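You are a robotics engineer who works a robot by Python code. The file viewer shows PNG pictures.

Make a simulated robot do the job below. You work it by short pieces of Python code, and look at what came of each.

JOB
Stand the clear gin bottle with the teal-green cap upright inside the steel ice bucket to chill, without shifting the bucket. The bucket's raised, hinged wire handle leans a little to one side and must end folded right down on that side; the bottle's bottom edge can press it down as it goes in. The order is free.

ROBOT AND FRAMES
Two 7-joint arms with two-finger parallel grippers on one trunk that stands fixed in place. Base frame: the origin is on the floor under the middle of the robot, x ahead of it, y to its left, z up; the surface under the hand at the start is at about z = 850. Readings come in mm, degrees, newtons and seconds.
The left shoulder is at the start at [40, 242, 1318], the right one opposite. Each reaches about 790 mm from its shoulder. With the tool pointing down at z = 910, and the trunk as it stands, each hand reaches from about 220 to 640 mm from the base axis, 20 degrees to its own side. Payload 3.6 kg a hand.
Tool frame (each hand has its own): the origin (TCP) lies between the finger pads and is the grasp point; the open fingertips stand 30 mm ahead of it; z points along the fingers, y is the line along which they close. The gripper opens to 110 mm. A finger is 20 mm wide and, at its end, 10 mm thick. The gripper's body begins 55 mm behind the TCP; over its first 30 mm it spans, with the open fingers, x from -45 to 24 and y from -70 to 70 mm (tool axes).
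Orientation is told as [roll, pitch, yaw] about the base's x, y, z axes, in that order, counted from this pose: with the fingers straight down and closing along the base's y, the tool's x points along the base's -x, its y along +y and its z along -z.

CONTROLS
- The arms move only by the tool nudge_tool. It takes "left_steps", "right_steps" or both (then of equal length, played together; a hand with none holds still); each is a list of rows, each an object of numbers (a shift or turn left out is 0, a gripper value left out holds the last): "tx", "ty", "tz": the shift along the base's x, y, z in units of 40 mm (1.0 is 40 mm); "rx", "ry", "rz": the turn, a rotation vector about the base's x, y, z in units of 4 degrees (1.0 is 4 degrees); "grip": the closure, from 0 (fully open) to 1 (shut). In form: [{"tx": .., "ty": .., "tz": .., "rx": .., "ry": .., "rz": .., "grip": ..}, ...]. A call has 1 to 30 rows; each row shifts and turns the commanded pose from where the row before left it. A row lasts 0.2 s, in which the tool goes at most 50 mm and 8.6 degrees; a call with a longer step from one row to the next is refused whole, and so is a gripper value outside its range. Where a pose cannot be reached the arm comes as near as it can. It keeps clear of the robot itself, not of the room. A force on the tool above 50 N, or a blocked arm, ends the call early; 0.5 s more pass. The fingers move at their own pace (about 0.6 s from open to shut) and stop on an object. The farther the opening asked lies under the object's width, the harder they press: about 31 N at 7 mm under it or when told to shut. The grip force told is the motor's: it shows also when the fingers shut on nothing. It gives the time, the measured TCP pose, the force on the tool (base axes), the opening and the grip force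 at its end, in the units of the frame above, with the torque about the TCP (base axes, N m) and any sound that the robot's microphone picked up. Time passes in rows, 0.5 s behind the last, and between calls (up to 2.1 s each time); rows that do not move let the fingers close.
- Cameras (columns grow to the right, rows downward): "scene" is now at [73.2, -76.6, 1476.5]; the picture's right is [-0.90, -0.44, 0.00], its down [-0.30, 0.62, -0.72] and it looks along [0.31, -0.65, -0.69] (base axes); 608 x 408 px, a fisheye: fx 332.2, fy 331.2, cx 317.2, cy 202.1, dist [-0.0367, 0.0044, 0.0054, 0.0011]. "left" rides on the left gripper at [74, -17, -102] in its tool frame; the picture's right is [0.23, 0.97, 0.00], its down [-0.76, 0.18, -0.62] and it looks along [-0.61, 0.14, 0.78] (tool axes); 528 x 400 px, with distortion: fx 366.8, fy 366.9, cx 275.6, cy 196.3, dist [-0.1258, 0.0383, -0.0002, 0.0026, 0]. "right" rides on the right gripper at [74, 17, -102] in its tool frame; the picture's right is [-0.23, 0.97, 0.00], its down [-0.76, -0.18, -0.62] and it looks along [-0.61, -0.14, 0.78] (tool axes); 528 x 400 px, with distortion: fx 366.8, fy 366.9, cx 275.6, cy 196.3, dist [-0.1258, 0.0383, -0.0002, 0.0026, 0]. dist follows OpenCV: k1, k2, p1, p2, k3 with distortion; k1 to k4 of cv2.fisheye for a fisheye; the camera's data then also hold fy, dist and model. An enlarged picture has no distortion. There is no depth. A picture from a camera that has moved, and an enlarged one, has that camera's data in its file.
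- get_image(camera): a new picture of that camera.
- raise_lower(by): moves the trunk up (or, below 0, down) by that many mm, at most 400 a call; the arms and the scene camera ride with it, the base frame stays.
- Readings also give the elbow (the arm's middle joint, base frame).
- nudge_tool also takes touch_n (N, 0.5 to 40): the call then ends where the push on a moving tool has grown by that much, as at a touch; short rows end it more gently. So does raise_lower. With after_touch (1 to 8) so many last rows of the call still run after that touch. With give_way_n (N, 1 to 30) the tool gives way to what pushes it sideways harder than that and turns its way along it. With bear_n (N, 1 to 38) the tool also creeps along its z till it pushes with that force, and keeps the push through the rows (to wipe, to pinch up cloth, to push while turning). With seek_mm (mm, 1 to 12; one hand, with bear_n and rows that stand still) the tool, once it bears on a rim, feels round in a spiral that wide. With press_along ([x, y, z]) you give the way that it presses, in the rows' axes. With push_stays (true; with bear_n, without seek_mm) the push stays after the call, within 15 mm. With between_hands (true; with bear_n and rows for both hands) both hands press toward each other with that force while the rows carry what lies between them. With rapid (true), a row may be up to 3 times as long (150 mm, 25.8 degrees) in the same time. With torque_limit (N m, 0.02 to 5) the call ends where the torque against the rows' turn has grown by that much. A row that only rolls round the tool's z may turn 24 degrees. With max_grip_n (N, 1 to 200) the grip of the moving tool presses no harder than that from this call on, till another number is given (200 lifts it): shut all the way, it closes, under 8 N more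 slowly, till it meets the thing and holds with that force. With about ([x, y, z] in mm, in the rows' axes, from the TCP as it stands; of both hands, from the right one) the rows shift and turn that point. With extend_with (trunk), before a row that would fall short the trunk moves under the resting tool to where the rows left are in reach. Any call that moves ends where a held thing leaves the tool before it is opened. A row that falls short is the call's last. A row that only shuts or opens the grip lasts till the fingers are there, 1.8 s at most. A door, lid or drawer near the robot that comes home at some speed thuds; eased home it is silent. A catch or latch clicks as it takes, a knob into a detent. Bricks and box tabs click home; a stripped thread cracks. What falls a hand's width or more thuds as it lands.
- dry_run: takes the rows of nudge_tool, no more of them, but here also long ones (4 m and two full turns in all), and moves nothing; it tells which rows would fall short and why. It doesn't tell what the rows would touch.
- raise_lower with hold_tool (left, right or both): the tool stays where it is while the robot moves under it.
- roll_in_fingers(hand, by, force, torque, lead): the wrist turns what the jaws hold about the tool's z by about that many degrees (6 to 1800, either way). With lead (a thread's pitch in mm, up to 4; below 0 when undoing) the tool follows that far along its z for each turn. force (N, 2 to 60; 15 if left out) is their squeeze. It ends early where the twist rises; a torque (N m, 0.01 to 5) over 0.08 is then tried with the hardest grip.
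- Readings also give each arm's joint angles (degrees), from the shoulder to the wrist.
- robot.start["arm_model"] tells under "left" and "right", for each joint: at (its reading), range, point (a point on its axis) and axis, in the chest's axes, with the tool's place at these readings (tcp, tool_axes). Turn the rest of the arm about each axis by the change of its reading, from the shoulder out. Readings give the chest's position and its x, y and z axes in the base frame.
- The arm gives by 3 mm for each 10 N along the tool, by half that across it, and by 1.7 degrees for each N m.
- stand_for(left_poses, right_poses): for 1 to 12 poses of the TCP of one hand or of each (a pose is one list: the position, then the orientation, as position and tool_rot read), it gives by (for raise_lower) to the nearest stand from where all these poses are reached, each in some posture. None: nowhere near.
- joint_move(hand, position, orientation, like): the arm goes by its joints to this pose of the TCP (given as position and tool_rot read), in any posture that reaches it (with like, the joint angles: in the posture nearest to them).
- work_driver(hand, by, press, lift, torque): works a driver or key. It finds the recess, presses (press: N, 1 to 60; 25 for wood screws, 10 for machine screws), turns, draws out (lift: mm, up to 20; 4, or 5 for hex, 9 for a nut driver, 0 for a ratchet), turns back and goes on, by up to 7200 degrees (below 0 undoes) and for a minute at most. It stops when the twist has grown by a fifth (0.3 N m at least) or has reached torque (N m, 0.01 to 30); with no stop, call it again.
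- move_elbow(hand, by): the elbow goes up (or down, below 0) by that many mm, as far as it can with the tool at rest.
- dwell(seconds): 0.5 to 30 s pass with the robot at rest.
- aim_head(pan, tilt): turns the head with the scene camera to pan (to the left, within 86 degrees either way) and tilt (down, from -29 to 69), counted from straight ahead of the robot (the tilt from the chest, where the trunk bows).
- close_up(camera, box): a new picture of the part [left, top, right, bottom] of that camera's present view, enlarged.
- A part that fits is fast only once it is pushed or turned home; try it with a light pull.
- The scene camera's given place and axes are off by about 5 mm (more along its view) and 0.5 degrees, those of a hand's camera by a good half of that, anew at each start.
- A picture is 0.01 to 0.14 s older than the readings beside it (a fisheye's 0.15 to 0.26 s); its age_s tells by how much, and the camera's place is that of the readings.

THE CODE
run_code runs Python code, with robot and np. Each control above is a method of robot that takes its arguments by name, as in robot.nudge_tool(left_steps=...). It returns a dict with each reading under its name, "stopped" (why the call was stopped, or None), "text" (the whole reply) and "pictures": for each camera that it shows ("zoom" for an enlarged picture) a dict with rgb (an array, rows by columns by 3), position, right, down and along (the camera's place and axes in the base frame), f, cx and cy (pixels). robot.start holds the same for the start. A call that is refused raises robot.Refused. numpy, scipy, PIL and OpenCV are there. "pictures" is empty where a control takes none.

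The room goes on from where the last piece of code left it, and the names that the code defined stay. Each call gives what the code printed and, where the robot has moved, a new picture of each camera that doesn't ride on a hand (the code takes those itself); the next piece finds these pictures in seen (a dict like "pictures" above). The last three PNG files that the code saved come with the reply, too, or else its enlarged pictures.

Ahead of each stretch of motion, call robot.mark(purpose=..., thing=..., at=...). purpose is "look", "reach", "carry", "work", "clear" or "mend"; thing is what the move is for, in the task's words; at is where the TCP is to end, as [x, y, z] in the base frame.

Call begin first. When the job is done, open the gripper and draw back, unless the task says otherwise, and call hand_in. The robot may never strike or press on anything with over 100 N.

Request:
begin()

```text
The code runs in /workdir/runs/start0.
time_s: 0.0
left_position: [404.6, -79.2, 1358.1]
left_tool_rot: [0.0, 0.0, 0.1]
left_ft_force: [-0.4, 0.1, 0.1]
left_moment: [0.0, 0.0, 0.03]
left_opening: 110.0
left_finger_force: 0.0
left_joint angles: [124.4, -5.6, -88.3, 65.1, 163.9, -126.3, 118.8]
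left_elbow: [299.0, 178.6, 1479.1]
right_position: [369.8, -441.3, 1305.9]
right_tool_rot: [0.0, 0.0, 0.1]
right_ft_force: [0.0, 0.0, -0.9]
right_moment: [0.0, -0.02, 0.01]
right_opening: 109.9
right_finger_force: 0.0
right_joint angles: [-0.4, 136.0, -0.8, 101.9, 162.4, -92.4, 35.4]
right_elbow: [85.4, -457.5, 1540.6]
trunk travel left (down, up): [-433.0, 331.0]
chest position: [20.1, -0.3, 1318.4]
chest axes: [[0.9985, -0.0002, -0.0555], [0.0002, 1.0, 0.0002], [0.0555, -0.0002, 0.9985]]
head pan, tilt: [-64.1, 43.8]
at 0 s; pictures: scene
```

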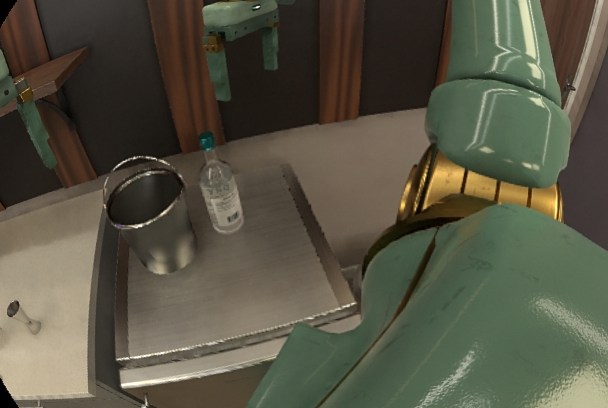

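```python
from PIL import Image
import json
print({k:v for k,v in robot.start.items() if k not in('pictures','text')})
p=robot.start['pictures']['scene']
print({k:v for k,v in p.items() if k!='rgb'})
def save(p,name,s=1):
    im=Image.fromarray(p['rgb'])
    if s!=1: im=im.resize((int(im.width*s),int(im.height*s)),Image.LANCZOS)
    im.save(name)
z0=robot.close_up(camera='scene',box=[80,110,280,290])['pictures']['zoom']
print({k:v for k,v in z0.items() if k!='rgb'},z0['rgb'].shape)
save(z0,'z0.png')
l0=robot.get_image(camera='left')['pictures']['left'];r0=robot.get_image(camera='right')['pictures']['right']
save(l0,'l0.png',2);save(r0,'r0.png',2)
for q in (l0,r0): print({k:v for k,v in q.items() if k!='rgb'})
```

```text
{'stopped': None, 'time_s': 0.0, 'left_position': [404.6, -79.2, 1358.1], 'left_tool_rot': [0.0, 0.0, 0.1], 'left_ft_force': [-0.4, 0.1, 0.1], 'left_moment': [0.0, 0.0, 0.03], 'left_opening': 110.0, 'left_finger_force': 0.0, 'left_joint angles': [124.4, -5.6, -88.3, 65.1, 163.9, -126.3, 118.8], 'left_elbow': [299.0, 178.6, 1479.1], 'right_position': [369.8, -441.3, 1305.9], 'right_tool_rot': [0.0, 0.0, 0.1], 'right_ft_force': [0.0, 0.0, -0.9], 'right_moment': [0.0, -0.02, 0.01], 'right_opening': 109.9, 'right_finger_force': 0.0, 'right_joint angles': [-0.4, 136.0, -0.8, 101.9, 162.4, -92.4, 35.4], 'right_elbow': [85.4, -457.5, 1540.6], 'trunk travel left (down, up)': [-433.0, 331.0], 'chest position': [20.1, -0.3, 1318.4], 'chest axes': [[0.9985, -0.0002, -0.0555], [0.0002, 1.0, 0.0002], [0.0555, -0.0002, 0.9985]], 'head pan, tilt': [-64.1, 43.8], 'arm_model': {'left': {'at': [124.41, -5.6, -88.32, 65.06, 163.86, -126.31, 118.75], 'range': [[-66.0, 170.0], [-23.0, 147.0], [-147.0, 147.0], [2.0, 144.0], [-164.0, 164.0], [-164.0, 164.0], [-172.0, 172.0]],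 'point': [[19.5, 174.0, 0.2], [19.5, 242.0, 0.2], [96.3, 232.9, 52.9], [272.8, 182.6, 174.9], [319.4, 105.4, 209.4], [370.0, -79.3, 250.4], [373.1, -79.4, 195.5]], 'axis': [[0.0, -1.0, 0.0002], [-0.5654, 0.0002, 0.8248], [-0.8209, 0.0974, -0.5628], [0.5628, -0.0294, -0.826], [-0.2581, 0.9431, -0.2094], [-0.7863, 0.4165, 0.4564], [-0.0561, 0.0008, 0.9984]], 'slides': [False, False, False, False, False, False, False], 'tcp': [380.7, -79.5, 60.7], 'tool_axes': [[-0.9984, -0.0006, -0.0561], [-0.0005, 1.0, -0.0008], [0.0561, -0.0008, -0.9984]]}, 'right': {'at': [-0.44, 136.0, -0.77, 101.86, 162.36, -92.44, 35.41], 'range': [[-66.0, 170.0], [-23.0, 147.0], [-147.0, 147.0], [2.0, 144.0], [-164.0, 164.0], [-164.0, 164.0], [-172.0, 172.0]], 'point': [[19.5, -173.4, 0.3], [19.5, -241.4, 0.3], [20.0, -306.4, 67.6], [50.3, -458.4, 224.3], [146.5, -466.0, 229.6], [337.9, -439.9, 197.5], [340.9, -439.9, 142.6]], 'axis': [[0.0, -1.0, 0.0002], [-1.0, 0.0, 0.0072], [0.0052, -0.6945, 0.7195], [0.0185, 0.7195, 0.6943], [0.9774, 0.1332, -0.1641], [0.5288, -0.7059, -0.4712], [0.0557, -0.0004, -0.9985]], 'slides': [False, False, False, False, False, False, False], 'tcp': [348.5, -439.9, 7.8], 'tool_axes': [[-0.9985, -0.0001, -0.0557], [-0.0001, 1.0, -0.0004], [0.0557, -0.0004, -0.9985]]}}}
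{'position': array([  73.2,  -76.6, 1476.5]), 'right': array([-8.998e-01, -4.364e-01,  2.000e-04]), 'down': array([-0.3024,  0.6231, -0.7214]), 'along': array([ 0.3146, -0.6491, -0.6926]), 'f': 332.2, 'cx': 317.2, 'cy': 202.1, 'fy': 331.2, 'dist': array([-0.0367,  0.0044,  0.0054,  0.0011]), 'model': 'fisheye', 'age_s': 0.185}
{'position': array([  73.2,  -76.6, 1476.5]), 'right': array([-8.998e-01, -4.364e-01,  2.000e-04]), 'down': array([-0.3024,  0.6231, -0.7214]), 'along': array([ 0.3146, -0.6491, -0.6926]), 'f': 749.0, 'cx': 692.1, 'cy': 310.5, 'age_s': 0.185} (608, 608, 3)
{'position': array([ 331. ,  -97.4, 1461.5]), 'right': array([-2.281e-01,  9.737e-01, -5.000e-04]), 'down': array([0.7619, 0.1788, 0.6226]), 'along': array([ 0.6062,  0.1416, -0.7826]), 'f': 366.8, 'cx': 275.6, 'cy': 196.3, 'fy': 366.9, 'dist': array([-0.1258,  0.0383, -0.0002,  0.0026,  0.    ]), 'model': 'radial', 'age_s': 0.052}
{'position': array([ 295.7, -423.4, 1408.3]), 'right': array([2.261e-01, 9.741e-01, 8.000e-04]), 'down': array([ 0.7622, -0.1774,  0.6225]), 'along': array([ 0.6065, -0.1402, -0.7826]), 'f': 366.8, 'cx': 275.6, 'cy': 196.3, 'fy': 366.9, 'dist': array([-0.1258,  0.0383, -0.0002,  0.0026,  0.    ]), 'model': 'radial', 'age_s': 0.03}
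at 0 s; pictures: z0.png, l0.png, r0.png
```

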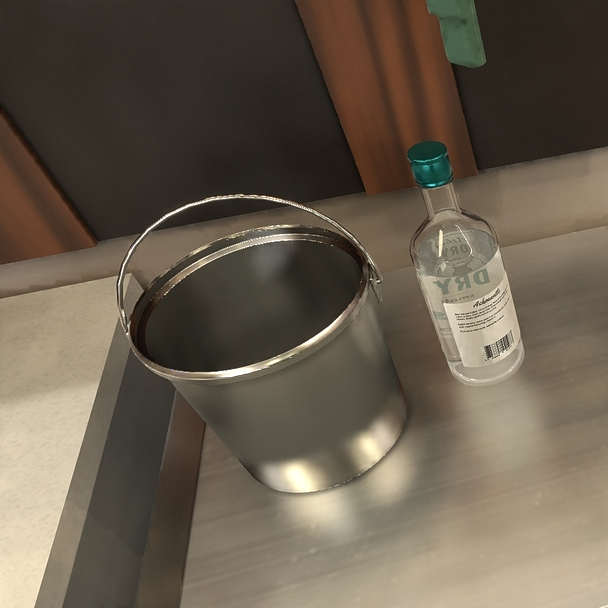

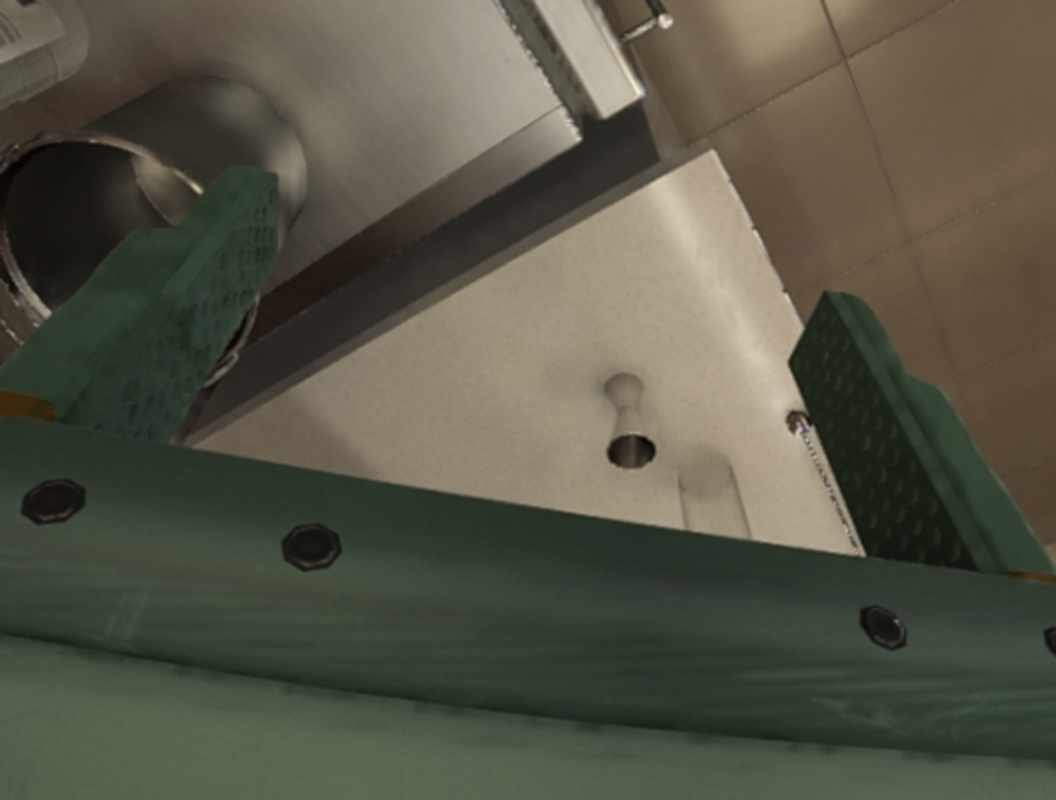

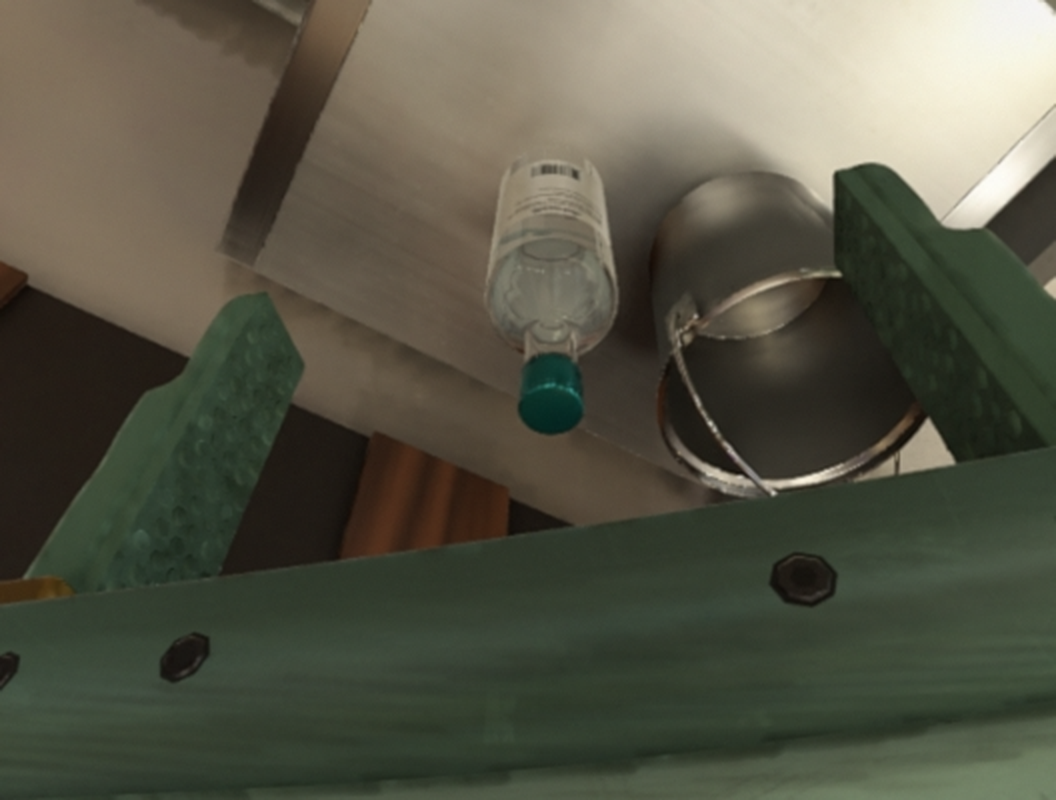

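```python
import cv2
def ray(p,u,v):
    K=np.array([[p['f'],0,p['cx']],[0,p.get('fy',p['f']),p['cy']],[0,0,1.]])
    pt=np.array([[[u,v]]],float)
    m=p.get('model')
    if m=='fisheye': x,y=cv2.fisheye.undistortPoints(pt,K,np.array(p['dist']))[0,0]
    elif m=='radial': x,y=cv2.undistortPoints(pt,K,np.array(p['dist']))[0,0]
    else: x,y=(u-K[0,2])/K[0,0],(v-K[1,2])/K[1,1]
    d=x*np.array(p['right'])+y*np.array(p['down'])+np.array(p['along'])
    return np.array(p['position'],float),d/np.linalg.norm(d)
def proj(p,P):
    P=np.atleast_2d(P)-p['position']
    X=np.stack([P@p['right'],P@p['down'],P@p['along']],1)
    K=np.array([[p['f'],0,p['cx']],[0,p.get('fy',p['f']),p['cy']],[0,0,1.]])
    m=p.get('model')
    if m=='fisheye': return cv2.fisheye.projectPoints(X[None],np.zeros(3),np.zeros(3),K,np.array(p['dist']))[0].reshape(-1,2)
    return cv2.projectPoints(X,np.zeros(3),np.zeros(3),K,np.array(p['dist']) if m=='radial' else None)[0].reshape(-1,2)
def tri(*rs):
    A=np.zeros((3,3));b=np.zeros(3)
    for o,d in rs:
        M=np.eye(3)-np.outer(d,d);A+=M;b+=M@o
    P=np.linalg.solve(A,b)
    return P,[float(np.linalg.norm(np.cross(P-o,d))) for o,d in rs]
def atz(r,z): return r[0]+r[1]*(z-r[0][2])/r[1][2]
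zs_b=robot.close_up(camera='scene',box=[90,145,220,280])['pictures']['zoom']
zr_b=robot.close_up(camera='right',box=[315,75,485,260])['pictures']['zoom']
zl_b=robot.close_up(camera='left',box=[0,25,180,205])['pictures']['zoom']
save(zs_b,'a.png',2);save(zr_b,'b.png',2);save(zl_b,'c.png',2)
for q in (zs_b,zr_b,zl_b): print({k:v for k,v in q.items() if k!='rgb'},q['rgb'].shape)
print(tri(ray(z0,426.5,150),ray(r0,551/2,411/2)))
```

```text
{'position': array([  73.2,  -76.6, 1476.5]), 'right': array([-8.998e-01, -4.364e-01,  2.000e-04]), 'down': array([-0.3024,  0.6231, -0.7214]), 'along': array([ 0.3146, -0.6491, -0.6926]), 'f': 1096.6, 'cx': 939.5, 'cy': 259.0, 'age_s': 0.185} (608, 608, 3)
{'position': array([ 295.7, -423.4, 1408.3]), 'right': array([2.261e-01, 9.741e-01, 8.000e-04]), 'down': array([ 0.7622, -0.1774,  0.6225]), 'along': array([ 0.6065, -0.1402, -0.7826]), 'f': 755.9, 'cx': -2.8, 'cy': 262.4, 'age_s': 0.03} (399, 528, 3)
{'position': array([ 331. ,  -97.4, 1461.5]), 'right': array([-2.281e-01,  9.737e-01, -5.000e-04]), 'down': array([0.7619, 0.1788, 0.6226]), 'along': array([ 0.6062,  0.1416, -0.7826]), 'f': 742.3, 'cx': 621.1, 'cy': 380.0, 'age_s': 0.052} (399, 528, 3)
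(array([ 517.60759004, -475.24514256, 1135.04232935]), [0.8023362553033608, 0.802336255303603])
at 0 s; pictures: a.png, b.png, c.png
```

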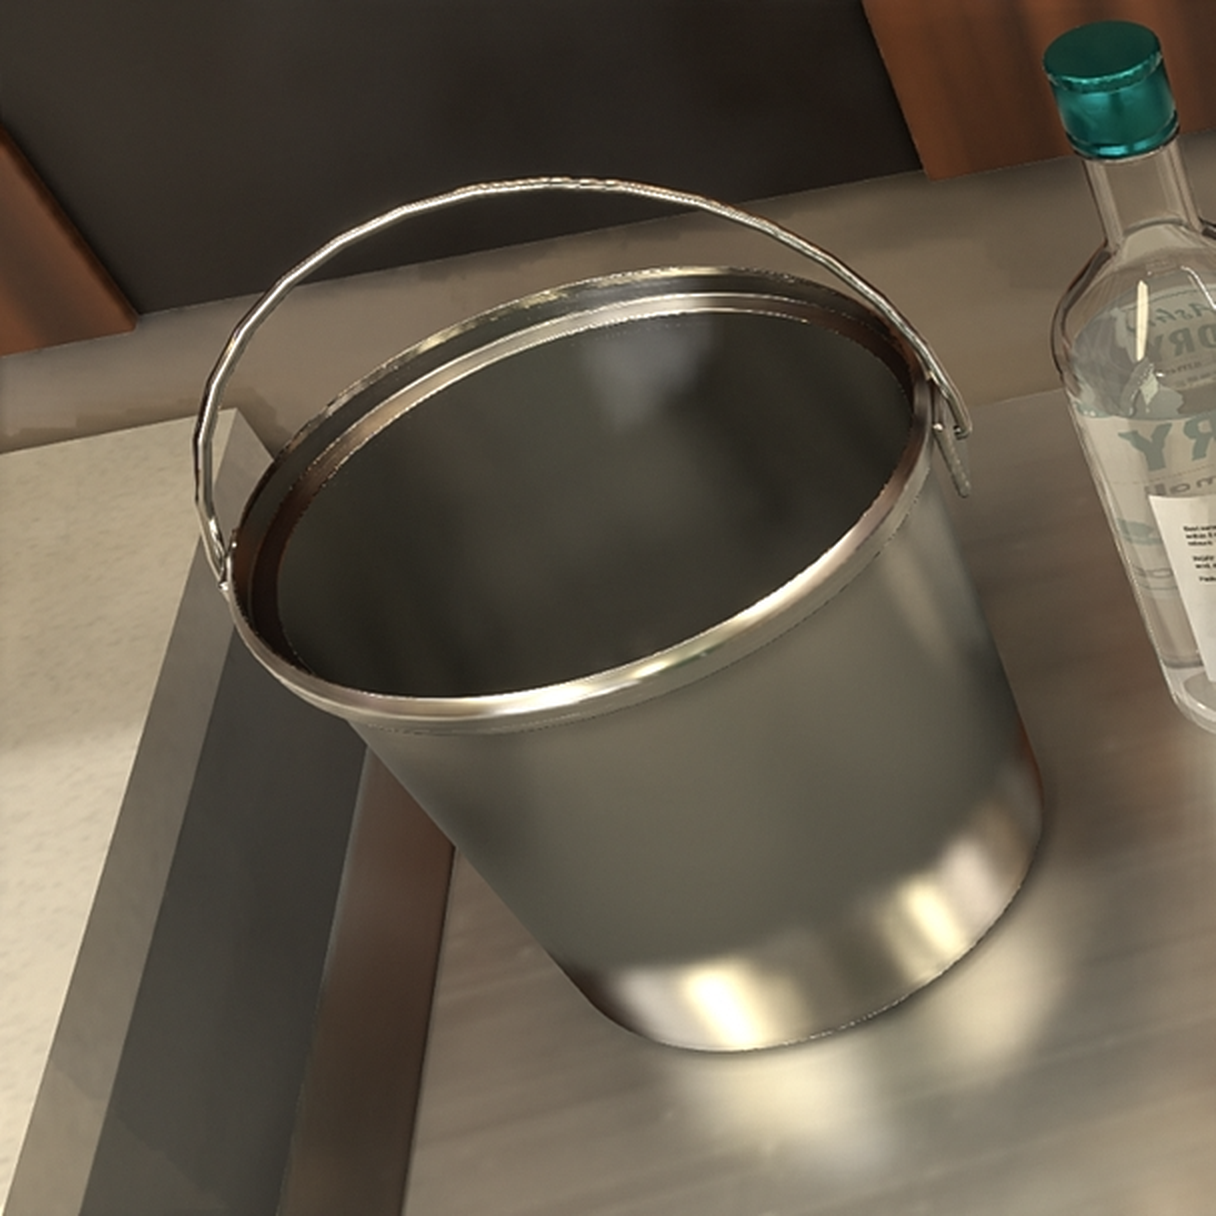

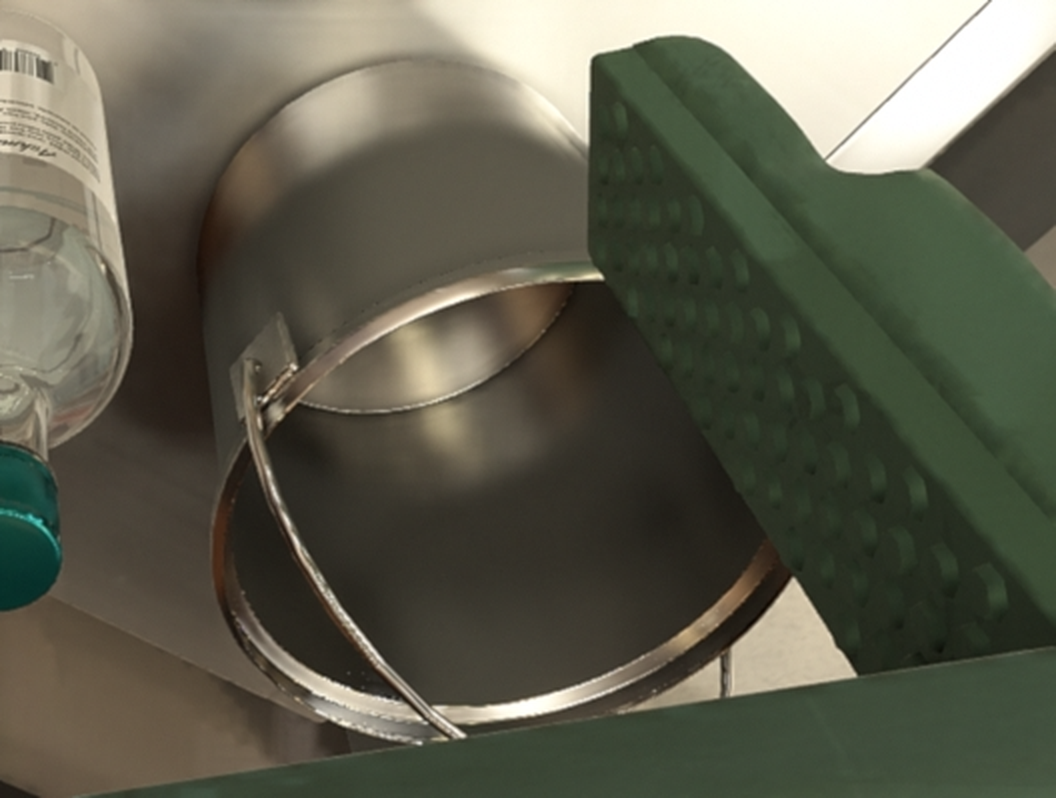

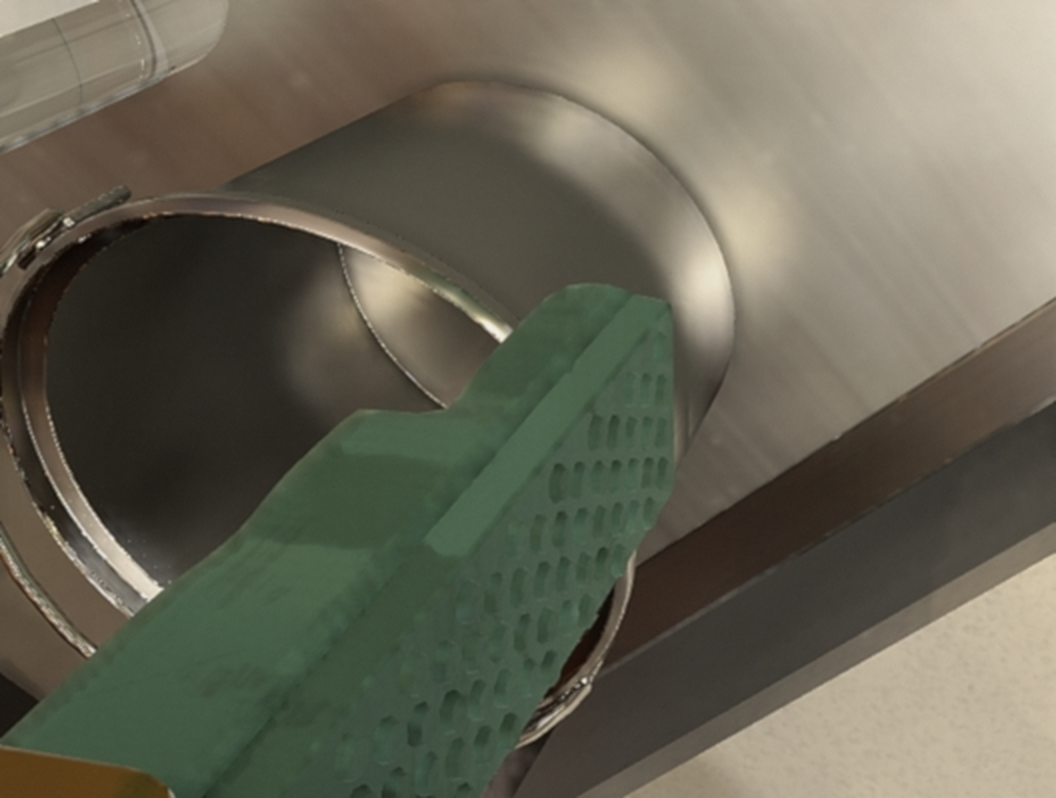

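```python
from scipy.optimize import least_squares
def rays(p,pts,s=2): return [ray(p,(u+.5)/s-.5,(v+.5)/s-.5) for u,v in pts]
th=np.linspace(0,2*np.pi,1441)
def circ(c,R): return np.stack([c[0]+R*np.cos(th),c[1]+R*np.sin(th),c[2]+0*th],1)
near=rays(zs_b,[(245,630),(290,680),(350,703),(420,711),(500,707),(600,688),(700,650),(790,597),(860,535),(905,475),(925,420)])+rays(zr_b,[(280,405),(330,355),(400,313),(480,283),(560,270),(595,270)])+rays(zl_b,[(130,210),(200,203),(280,212),(360,238),(440,280),(505,330)])
far=rays(zs_b,[(240,520),(270,465),(330,405),(400,352),(480,312),(560,285),(640,270),(720,266),(800,275),(860,298)])+rays(zr_b,[(212,540),(218,600),(250,660),(300,705),(360,735),(650,700),(720,650),(790,585)])+rays(zl_b,[(5,420),(30,490),(75,560),(130,615),(630,580),(615,640)])
def res(x):
    o=[]
    for r in near: o.append(np.linalg.norm(atz(r,x[2])[:2]-x[:2])-x[3])
    for r in far: o.append(np.linalg.norm(atz(r,x[2])[:2]-x[:2])-x[3]-x[4])
    return o
s=least_squares(res,[580,-330,1050,100,2]);print(s.x,np.round(s.fun,1));rim=s.x
base=rays(zs_b,[(600,1012),(650,1040),(720,1052),(800,1042),(880,1012),(950,968),(1005,912),(1038,850)])+rays(zr_b,[(205,220),(235,155),(290,100),(360,67),(430,58),(500,75),(560,115)])+rays(zl_b,[(480,80),(550,92),(620,125),(680,180),(720,245),(735,310),(727,370)])
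s=least_squares(lambda x:[np.linalg.norm(atz(r,x[2])[:2]-x[:2])-x[3] for r in base],[580,-330,850,80]);print(s.x,np.round(s.fun,1));bas=s.x
print('pivot A',tri(*rays(zs_b,[(962,433)]),*rays(zr_b,[(250,365)]),*rays(zl_b,[(50,215)])))
print('pivot B',tri(*rays(zs_b,[(222,585)]),*rays(zl_b,[(588,685)])))
hs=rays(zs_b,[(960,415),(930,365),(880,305),(820,255),(750,218),(680,195),(600,183),(520,184),(440,200),(360,232),(290,280),(240,335),(210,400),(201,460),(207,520),(220,570)])
hr=rays(zr_b,[(250,400),(258,450),(280,515),(310,570),(345,622),(385,672),(425,712),(455,735),(727,660),(727,690)])
hl=rays(zl_b,[(5,550),(40,600),(85,650),(10,255),(35,230),(560,715),(530,738)])
def handle(x,n=721):
    cx,cy,cz,az,lean,a,b=x
    ax=np.array([np.cos(az),np.sin(az),0]);side=np.array([np.sin(az),-np.cos(az),0])
    up=np.cos(lean)*np.array([0,0,1.])+np.sin(lean)*side
    t=np.linspace(0,np.pi,n)[:,None]
    return np.array([cx,cy,cz])+a*np.cos(t)*ax+b*np.sin(t)*up
def dr(r,C): return np.linalg.norm(np.cross(C-r[0],r[1]),axis=1).min()
pa=tri(*rays(zs_b,[(962,433)]),*rays(zr_b,[(250,365)]),*rays(zl_b,[(50,215)]))[0]
def res2(x):
    C=handle(x)
    return [dr(r,C) for r in hs+hr+hl]+list(C[-1]-pa)+list(x[:2]-rim[:2])
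s=least_squares(res2,[rim[0],rim[1],pa[2],np.arctan2(rim[1]-pa[1],rim[0]-pa[0]),0.1,110,110],x_scale=[1,1,1,.01,.01,1,1]);print(s.x,np.degrees(s.x[3:5]),np.round(s.fun,1));H=s.x
```

```text
[ 614.65515934 -332.00249011 1045.90302036   91.00626633    3.75008736] [-2.5 -1.2 -1.  -1.1 -0.9  0.2  0.7  1.   1.4  2.8  4.2  0.2  0.6 -0.1
 -0.4 -0.8 -1.2 -3.4 -2.6 -1.2  0.2  1.8  3.1 -4.4 -2.4 -1.   2.6  4.5
  5.6  5.4  5.   4.8  3.8 -0.8 -0.5 -0.3  0.6  2.4  0.4 -2.7 -1.3 -9.7
 -8.6 -6.6 -5.3  3.9  4.6]
[ 616.94690939 -332.91173264  861.25222199   79.40680955] [-5.2 -4.6 -3.2 -2.  -0.8  0.9  2.5  3.9 -1.7 -0.8  0.  -0.1 -0.5 -1.7
 -0.8 -2.8 -1.   1.5  3.1  4.3  4.5  4.4]
pivot A (array([ 549.53810427, -404.87772714, 1026.28466475]), [3.8531438502559467, 0.8275819721063602, 3.154523933406905])
pivot B (array([ 682.68411431, -258.07215456, 1033.63377883]), [4.377167978470389, 4.377167978470535])
[ 6.16938774e+02 -3.33269306e+02  1.02693289e+03  8.17604141e-01
  2.56165731e-01  9.95538706e+01  1.01315070e+02] [46.8452666  14.67721525] [ 3.7  2.9  3.   3.6  3.5  3.3  2.6  1.9  0.9  0.1  0.7  0.8  1.5  2.2
  2.8  2.5  1.4  0.8  0.3  0.6  0.5  0.   0.4  0.1  0.5  0.4  4.4  3.9
  2.8  5.5  5.   5.2  5.1 -0.7 -1.   0.6  2.3 -1.3]
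at 0 s; pictures: none, as the robot has not moved
```

```python
zr_h=robot.close_up(camera='right',box=[305,130,385,200])['pictures']['zoom']
zs_g=robot.close_up(camera='scene',box=[165,125,275,240])['pictures']['zoom']
zr_g=robot.close_up(camera='right',box=[200,60,350,225])['pictures']['zoom']
save(zr_h,'a.png',2);save(zs_g,'b.png',2);save(zr_g,'c.png',2)
```

```text
at 0 s; pictures: a.png, b.png, c.png
```

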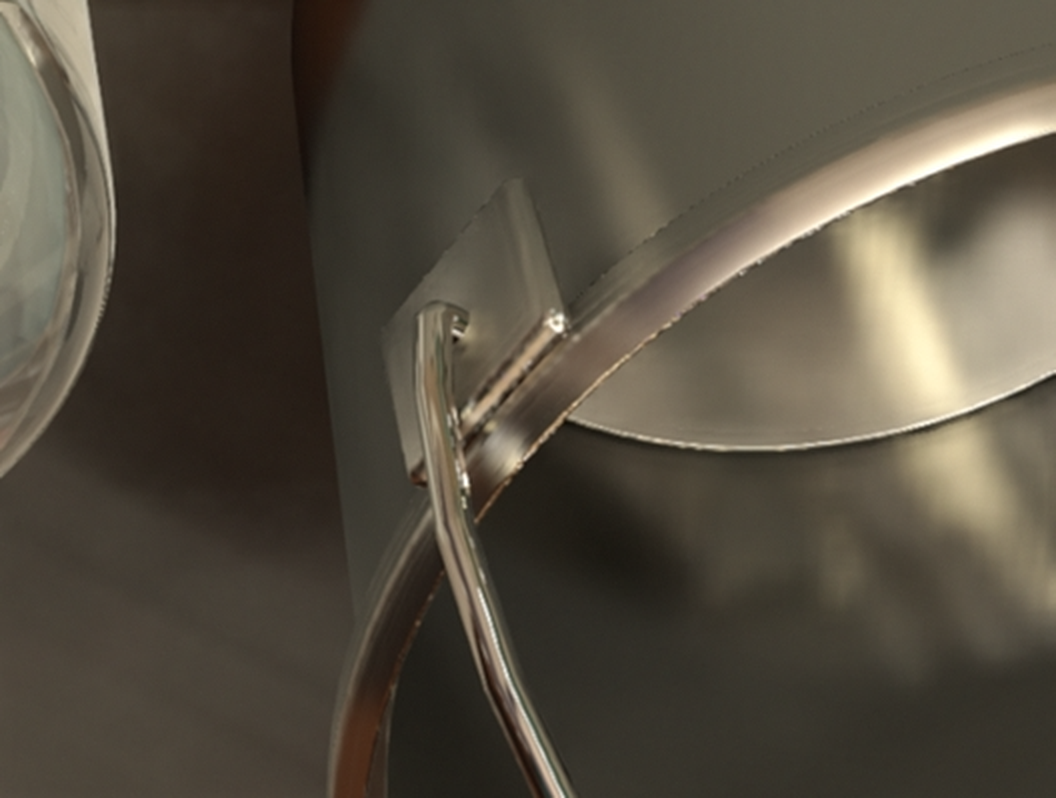

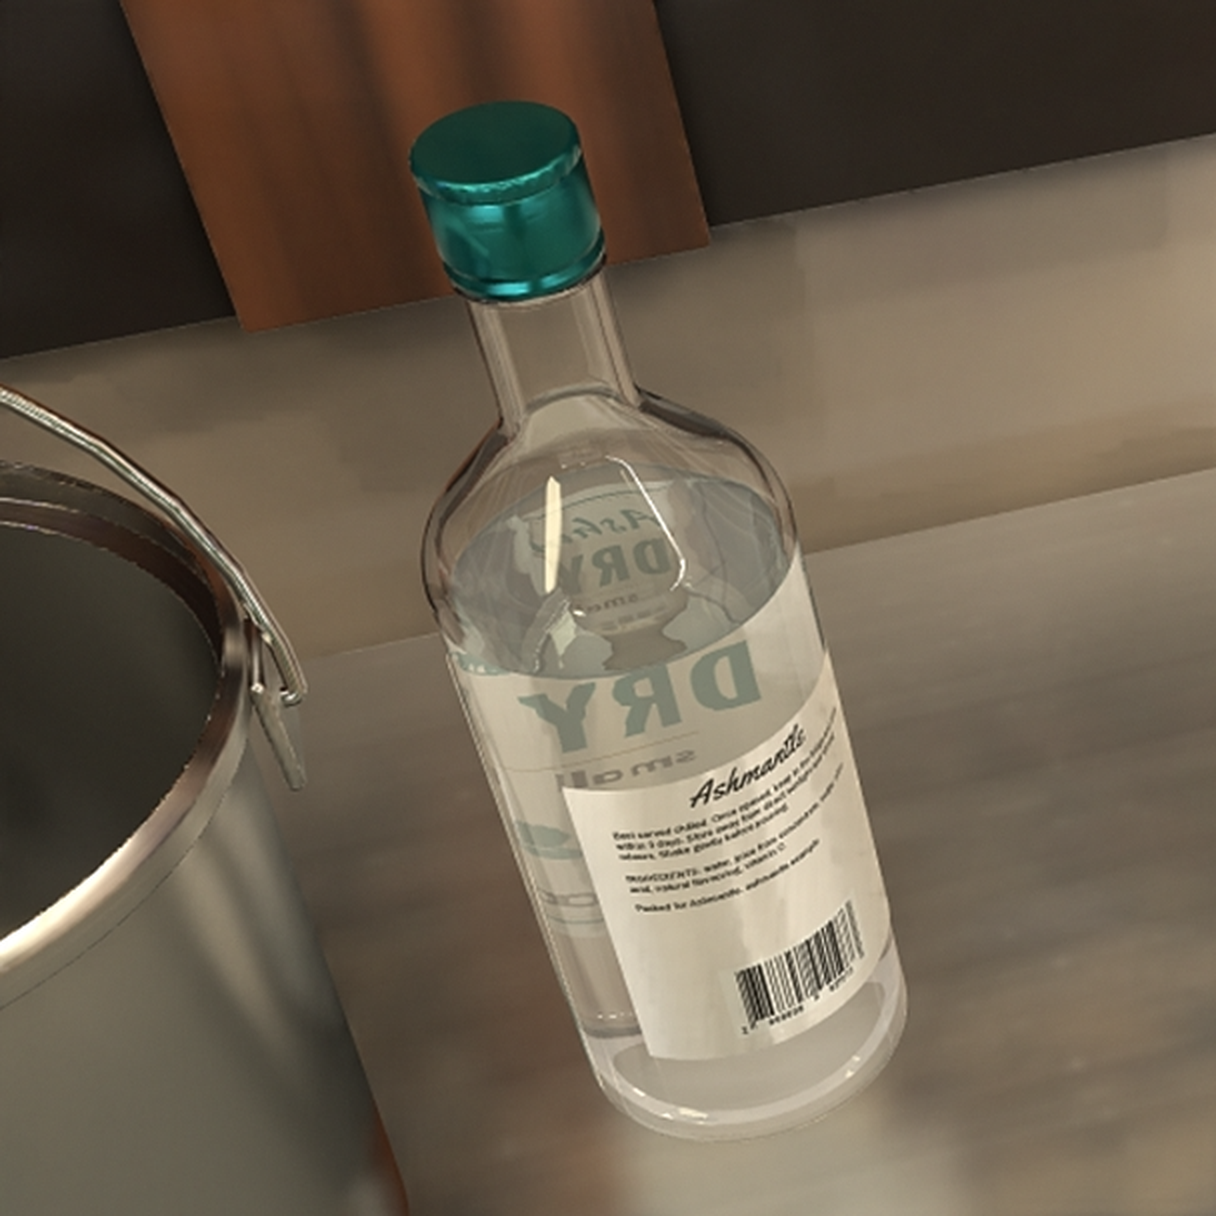

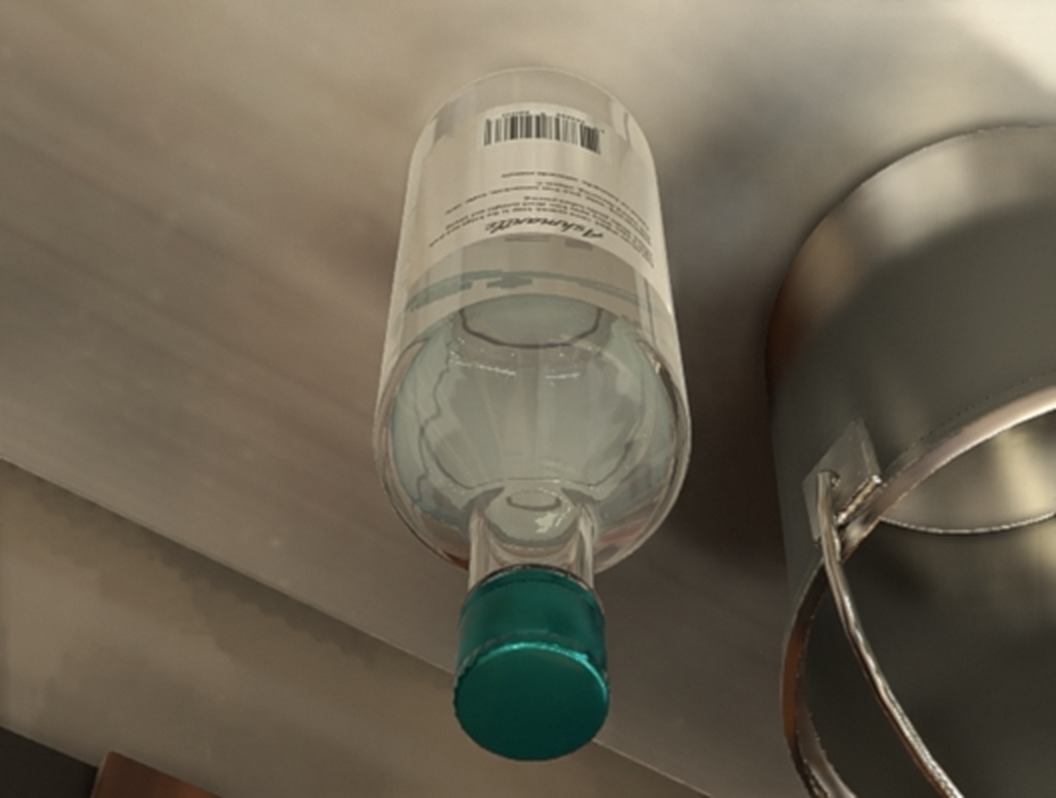

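```python
from scipy.spatial.transform import Rotation as Rot
def T(c,p,pts,s=2): return [(c,)+r for r in rays(p,pts,s)]
D={}
D['near']=T(0,zs_b,[(245,630),(290,680),(350,703),(420,711),(500,707),(600,688),(700,650),(790,597),(860,535),(905,475),(925,420)])+T(1,zr_b,[(280,405),(330,355),(400,313),(480,283),(560,270),(595,270)])+T(2,zl_b,[(130,210),(200,203),(280,212),(360,238),(440,280),(505,330)])
D['far']=T(0,zs_b,[(240,520),(270,465),(330,405),(400,352),(480,312),(560,285),(640,270),(720,266),(800,275),(860,298)])+T(1,zr_b,[(212,540),(218,600),(250,660),(300,705),(360,735),(650,700),(720,650),(790,585)])+T(2,zl_b,[(5,420),(30,490),(75,560),(130,615),(630,580),(615,640)])
D['base']=T(0,zs_b,[(600,1012),(650,1040),(720,1052),(800,1042),(880,1012),(950,968),(1005,912),(1038,850)])+T(1,zr_b,[(205,220),(235,155),(290,100),(360,67),(430,58),(500,75),(560,115)])+T(2,zl_b,[(480,80),(550,92),(620,125),(680,180),(720,245),(735,310),(727,370)])
D['h']=[(0,)+r for r in hs]+[(1,)+r for r in hr]+[(2,)+r for r in hl]
D['pa']=T(0,zs_b,[(966,433)])+T(1,zr_h,[(435,315)])
D['cap']=T(0,zs_g,[(495,146)])+T(1,zr_g,[(531,704)])
D['bbase']=T(0,zs_g,[(620,1115),(660,1135),(720,1143),(790,1130),(850,1098),(890,1058)])+T(1,zr_g,[(440,108),(480,78),(535,67),(590,80),(630,110)])
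D['bside']=T(0,zs_g,[(440,640),(500,810),(580,1030),(805,560),(850,740),(900,970)])+T(1,zr_g,[(405,200),(390,300),(378,390),(660,200),(675,300),(686,390)])
D['neck']=T(0,zs_g,[(472,320),(495,400),(610,290),(632,370)])+T(1,zr_g,[(469,560),(594,555)])
D['capside']=T(0,zs_g,[(412,170),(448,275),(578,130),(605,245)])+T(1,zr_g,[(454,700),(609,700),(460,620),(603,620)])
D['common']=[T(0,zs_g,[(302,788)])+T(1,zr_h,[(512,180)])+T(2,zl_b,[(127,188)])]
def cor(t,C): 
    c=C[t[0]];return t[1]+c[:3],Rot.from_rotvec(np.radians(c[3:])).apply(t[2])
def dax(r,c):
    n=np.array([-r[1][1],r[1][0]]);n/=np.linalg.norm(n);return abs((c-r[0][:2])@n)
def resA(x):
    bx,by,rz,rR,rb,z0_,bR,pz,az,lean,a,b,gx,gy,gz,gR,nR,cR=x[:18];C=x[18:].reshape(-1,6)
    c=np.array([bx,by]);g=np.array([gx,gy]);o=[]
    for t in D['near']: o.append(np.linalg.norm(atz(cor(t,C),rz)[:2]-c)-rR)
    for t in D['far']: o.append(np.linalg.norm(atz(cor(t,C),rz)[:2]-c)-rR-rb)
    for t in D['base']: o.append(np.linalg.norm(atz(cor(t,C),z0_+1)[:2]-c)-bR)
    Hc=handle([bx,by,pz,np.radians(az),np.radians(lean),a,b],2001)
    for t in D['h']: o.append(dr(cor(t,C),Hc))
    for t in D['pa']: r=cor(t,C);o+=list(np.cross(Hc[-1]-r[0],r[1]))
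    for t in D['cap']: r=cor(t,C);o+=list(2*np.cross(np.array([gx,gy,gz])-r[0],r[1]))
    for t in D['bbase']: o.append(np.linalg.norm(atz(cor(t,C),z0_+3)[:2]-g)-gR+1)
    for k,R in(('bside',gR),('neck',nR),('capside',cR)):
        for t in D[k]: o.append(2*(dax(cor(t,C),g)-R))
    for L in D['common']: o+=tri(*[cor(t,C) for t in L])[1]
    for i,cc in enumerate(C): o+=list(cc/(np.array([4,4,4,.4,.4,.4])*(1 if i==0 else .55)))
    return o
x0=np.r_[616,-332,1046,91,3,855,79,1027,47,15,100,100,518,-475,1135,40,14,16,np.zeros(18)]
s=least_squares(resA,x0,loss='soft_l1',diff_step=None)
np.set_printoptions(suppress=True,precision=2,linewidth=150)
print(dict(zip('bx by rz rR rb z0 bR pz az lean a b gx gy gz gR nR cR'.split(),np.round(s.x[:18],1))));print(s.x[18:].reshape(-1,6));print(np.round(s.fun,1))
X=s.x;C=X[18:].reshape(-1,6);g=X[12:14]
for nm,pt in dict(capbot=(452,283),capbotR=(606,252),neckbot=(500,420),neckbotR=(637,388),shL=(421,570),shR=(790,495)).items():
    r=cor(T(0,zs_g,[pt])[0],C);t=((g-r[0][:2])@r[1][:2])/(r[1][:2]@r[1][:2]);print(nm,(r[0]+t*r[1])[2],dax(r,g))
# surroundings
print('post corner',tri(ray(p,222,146),ray(r0,373/2,434/2)))
print('drain far corner',tri(ray(p,289,163),ray(r0,218/2,250/2)))
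print('counter corner',tri(ray(p,94,397),ray(l0,716/2,148/2)))
```

```text
{'bx': np.float64(622.4), 'by': np.float64(-331.7), 'rz': np.float64(1037.8), 'rR': np.float64(94.2), 'rb': np.float64(0.4), 'z0': np.float64(848.3), 'bR': np.float64(79.7), 'pz': np.float64(1019.5), 'az': np.float64(46.0), 'lean': np.float64(15.4), 'a': np.float64(101.2), 'b': np.float64(102.2), 'gx': np.float64(527.8), 'gy': np.float64(-477.4), 'gz': np.float64(1121.3), 'gR': np.float64(41.5), 'nR': np.float64(14.7), 'cR': np.float64(16.4)}
[[ 3.06 -0.04  1.81  0.75  0.28  0.14]
 [ 0.28  0.13 -1.94 -0.08  0.02  0.02]
 [-1.13 -0.12  1.07  0.01 -0.03 -0.08]]
[-1.   0.4  0.5  0.1 -0.2  0.4  0.2 -0.2 -0.7 -0.2  0.3 -0.5  0.4  0.2  0.2 -0.  -0.4  0.2 -0.1  0.1 -0.   0.1 -0.  -1.2 -0.6 -0.9  0.9  1.3  1.2
  0.4 -0.1  0.1  0.   0.5  0.2 -0.2  0.2  1.8  0.3 -2.1  0.1 -1.4 -1.1 -0.3 -0.3  0.   0.5  0.6  0.3  0.3 -0.  -0.3 -0.1  0.2  0.4 -0.7  0.1  0.8
  0.6  0.2 -0.9  0.   0.1 -0.3  0.2 -0.2 -0.3 -0.7 -0.7  0.1  0.9  0.7  0.1  0.4  0.4  0.2  0.   0.6  0.7  0.6  0.   0.1  0.   0.1  0.7  0.2  0.2
  0.4  0.1  0.3  0.1  0.   0.4  0.1  0.2  0.5  0.4  0.7  0.2  0.3  0.   0.5  0.4  0.1  0.3  0.3 -0.2  0.2  0.1  0.2 -0.1 -0.2 -0.3 -0.1  0.9  0.3
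 -0.1 -0.4 -0.5  0.3 -0.2 -0.1 -0.2  0.   0.7  0.2 -0.1 -1.7 -0.3  0.9 -1.1 -0.1  0.4  0.   0.   0.8  0.  -0.7  0.  -0.1  0.   0.4  0.3  0.9 -0.3
  0.7 -0.8  0.3  0.3 -0.4 -0.5  0.3  0.2  0.3  0.8 -0.   0.5  1.9  0.7  0.4  0.1  0.1 -0.9 -0.4  0.1  0.1 -0.5 -0.1  0.5  0.1 -0.2 -0.4]
capbot 1091.9877656448894 15.964976278537868
capbotR 1091.3924182791613 15.852705338699623
neckbot 1055.755044109618 14.92300965583337
neckbotR 1055.8852387656414 14.708313358363755
shL 1023.2072809346151 40.508973076119084
shR 1019.4803468614232 41.40266767580871
post corner (array([ 661.98, -660.82,  951.33]), [2.509694603637362, 2.5096946036374415])
drain far corner (array([ 497.5 , -753.88,  876.49]), [1.7834459882904572, 1.783445988290644])
counter corner (array([501.98,  72.54, 879.73]), [7.330032864184757, 7.330032864184885])
at 0 s; pictures: none, as the robot has not moved
```

```python
R0=np.diag([-1.,1,-1])
def RR(rpy): return Rot.from_euler('xyz',rpy,degrees=True)
def row(dp,drot=None,grip=None):
    r=dict(tx=float(dp[0]/40),ty=float(dp[1]/40),tz=float(dp[2]/40))
    if drot is not None:
        v=drot.as_rotvec(degrees=True)/4;r.update(rx=float(v[0]),ry=float(v[1]),rz=float(v[2]))
    if grip is not None: r['grip']=float(grip)
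    return r
B=np.array([622.4,-331.7,0]);az=np.radians(46);S=np.array([np.sin(az),-np.cos(az),0]);A=np.array([np.cos(az),np.sin(az),0]);Z=np.array([0,0,1.])
G=np.array([527.8,-477.4,1075])
st=robot.start
for ori in ([0,-45,-30],[0,-45,-15]):
    tz=RR(ori).apply([0,0,-1])
    off=-10*tz;hb=1075-848.3
    W=[G+off-80*tz,G+off,G+off+Z*220,B-30*S+Z*(1097+hb)+off,B+37*S+Z*(1097+hb)+off,B+72*S+Z*(1043+hb)+off,B+139*S+Z*(1043+hb)+off,B+139*S+Z*(1000+hb)+off,B+Z*(1060+hb)+off,B+Z*(851+hb)+off,B+Z*(851+hb)+off-120*tz]
    P=np.array(st['right_position']);rows=[]
    for i,w in enumerate(W):
        rows.append(row(w-P,RR(ori)*RR(st['right_tool_rot']).inv() if i==0 else None));P=w
    print(ori,np.round(W));print(robot.dry_run(right_steps=rows)['text'])
# wall foot line relative to bucket for plausible heights
for z in (880,920,950):
    pts=[atz(cor((0,)+ray(p,u,v),C),z) for u,v in [(40,196),(88,179),(130,164),(178,153),(224,143),(320,123)]]
    print(z,[(round((q-B)@A),round((q-B)@S)) for q in pts])
q=robot.close_up(camera='scene',box=[0,0,300,200])['pictures']['zoom'];save(q,'a.png',2)
q=robot.close_up(camera='scene',box=[180,0,310,110])['pictures']['zoom'];save(q,'b.png',1.5)
```

```text
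[0, -45, -30] [[ 473. -446. 1139.]
 [ 522. -474. 1082.]
 [ 522. -474. 1302.]
 [ 595. -307. 1331.]
 [ 643. -354. 1331.]
 [ 668. -378. 1277.]
 [ 716. -425. 1277.]
 [ 716. -425. 1234.]
 [ 616. -328. 1294.]
 [ 616. -328. 1085.]
 [ 543. -286. 1170.]]
right hand would fall short: row 7, 8, 10 (row 7: joint 1, 2 at its end (1 is at the shoulder); short by 12.0 mm and 0.0 degrees; another posture of the arm reaches the last pose; with extend_with the robot looks for a place from which the rows are in reach)
[0, -45, -15] [[ 466. -461. 1139.]
 [ 521. -476. 1082.]
 [ 521. -476. 1302.]
 [ 594. -309. 1331.]
 [ 642. -356. 1331.]
 [ 667. -380. 1277.]
 [ 716. -426. 1277.]
 [ 716. -426. 1234.]
 [ 616. -330. 1294.]
 [ 616. -330. 1085.]
 [ 534. -308. 1170.]]
every row is in reach
880 [(529, 373), (301, 378), (130, 390), (-49, 376), (-209, 367), (-546, 366)]
920 [(481, 310), (268, 314), (109, 326), (-59, 312), (-208, 304), (-522, 303)]
950 [(445, 263), (243, 267), (92, 278), (-66, 265), (-207, 257), (-505, 256)]
at 0 s; pictures: scene, a.png, b.png
```

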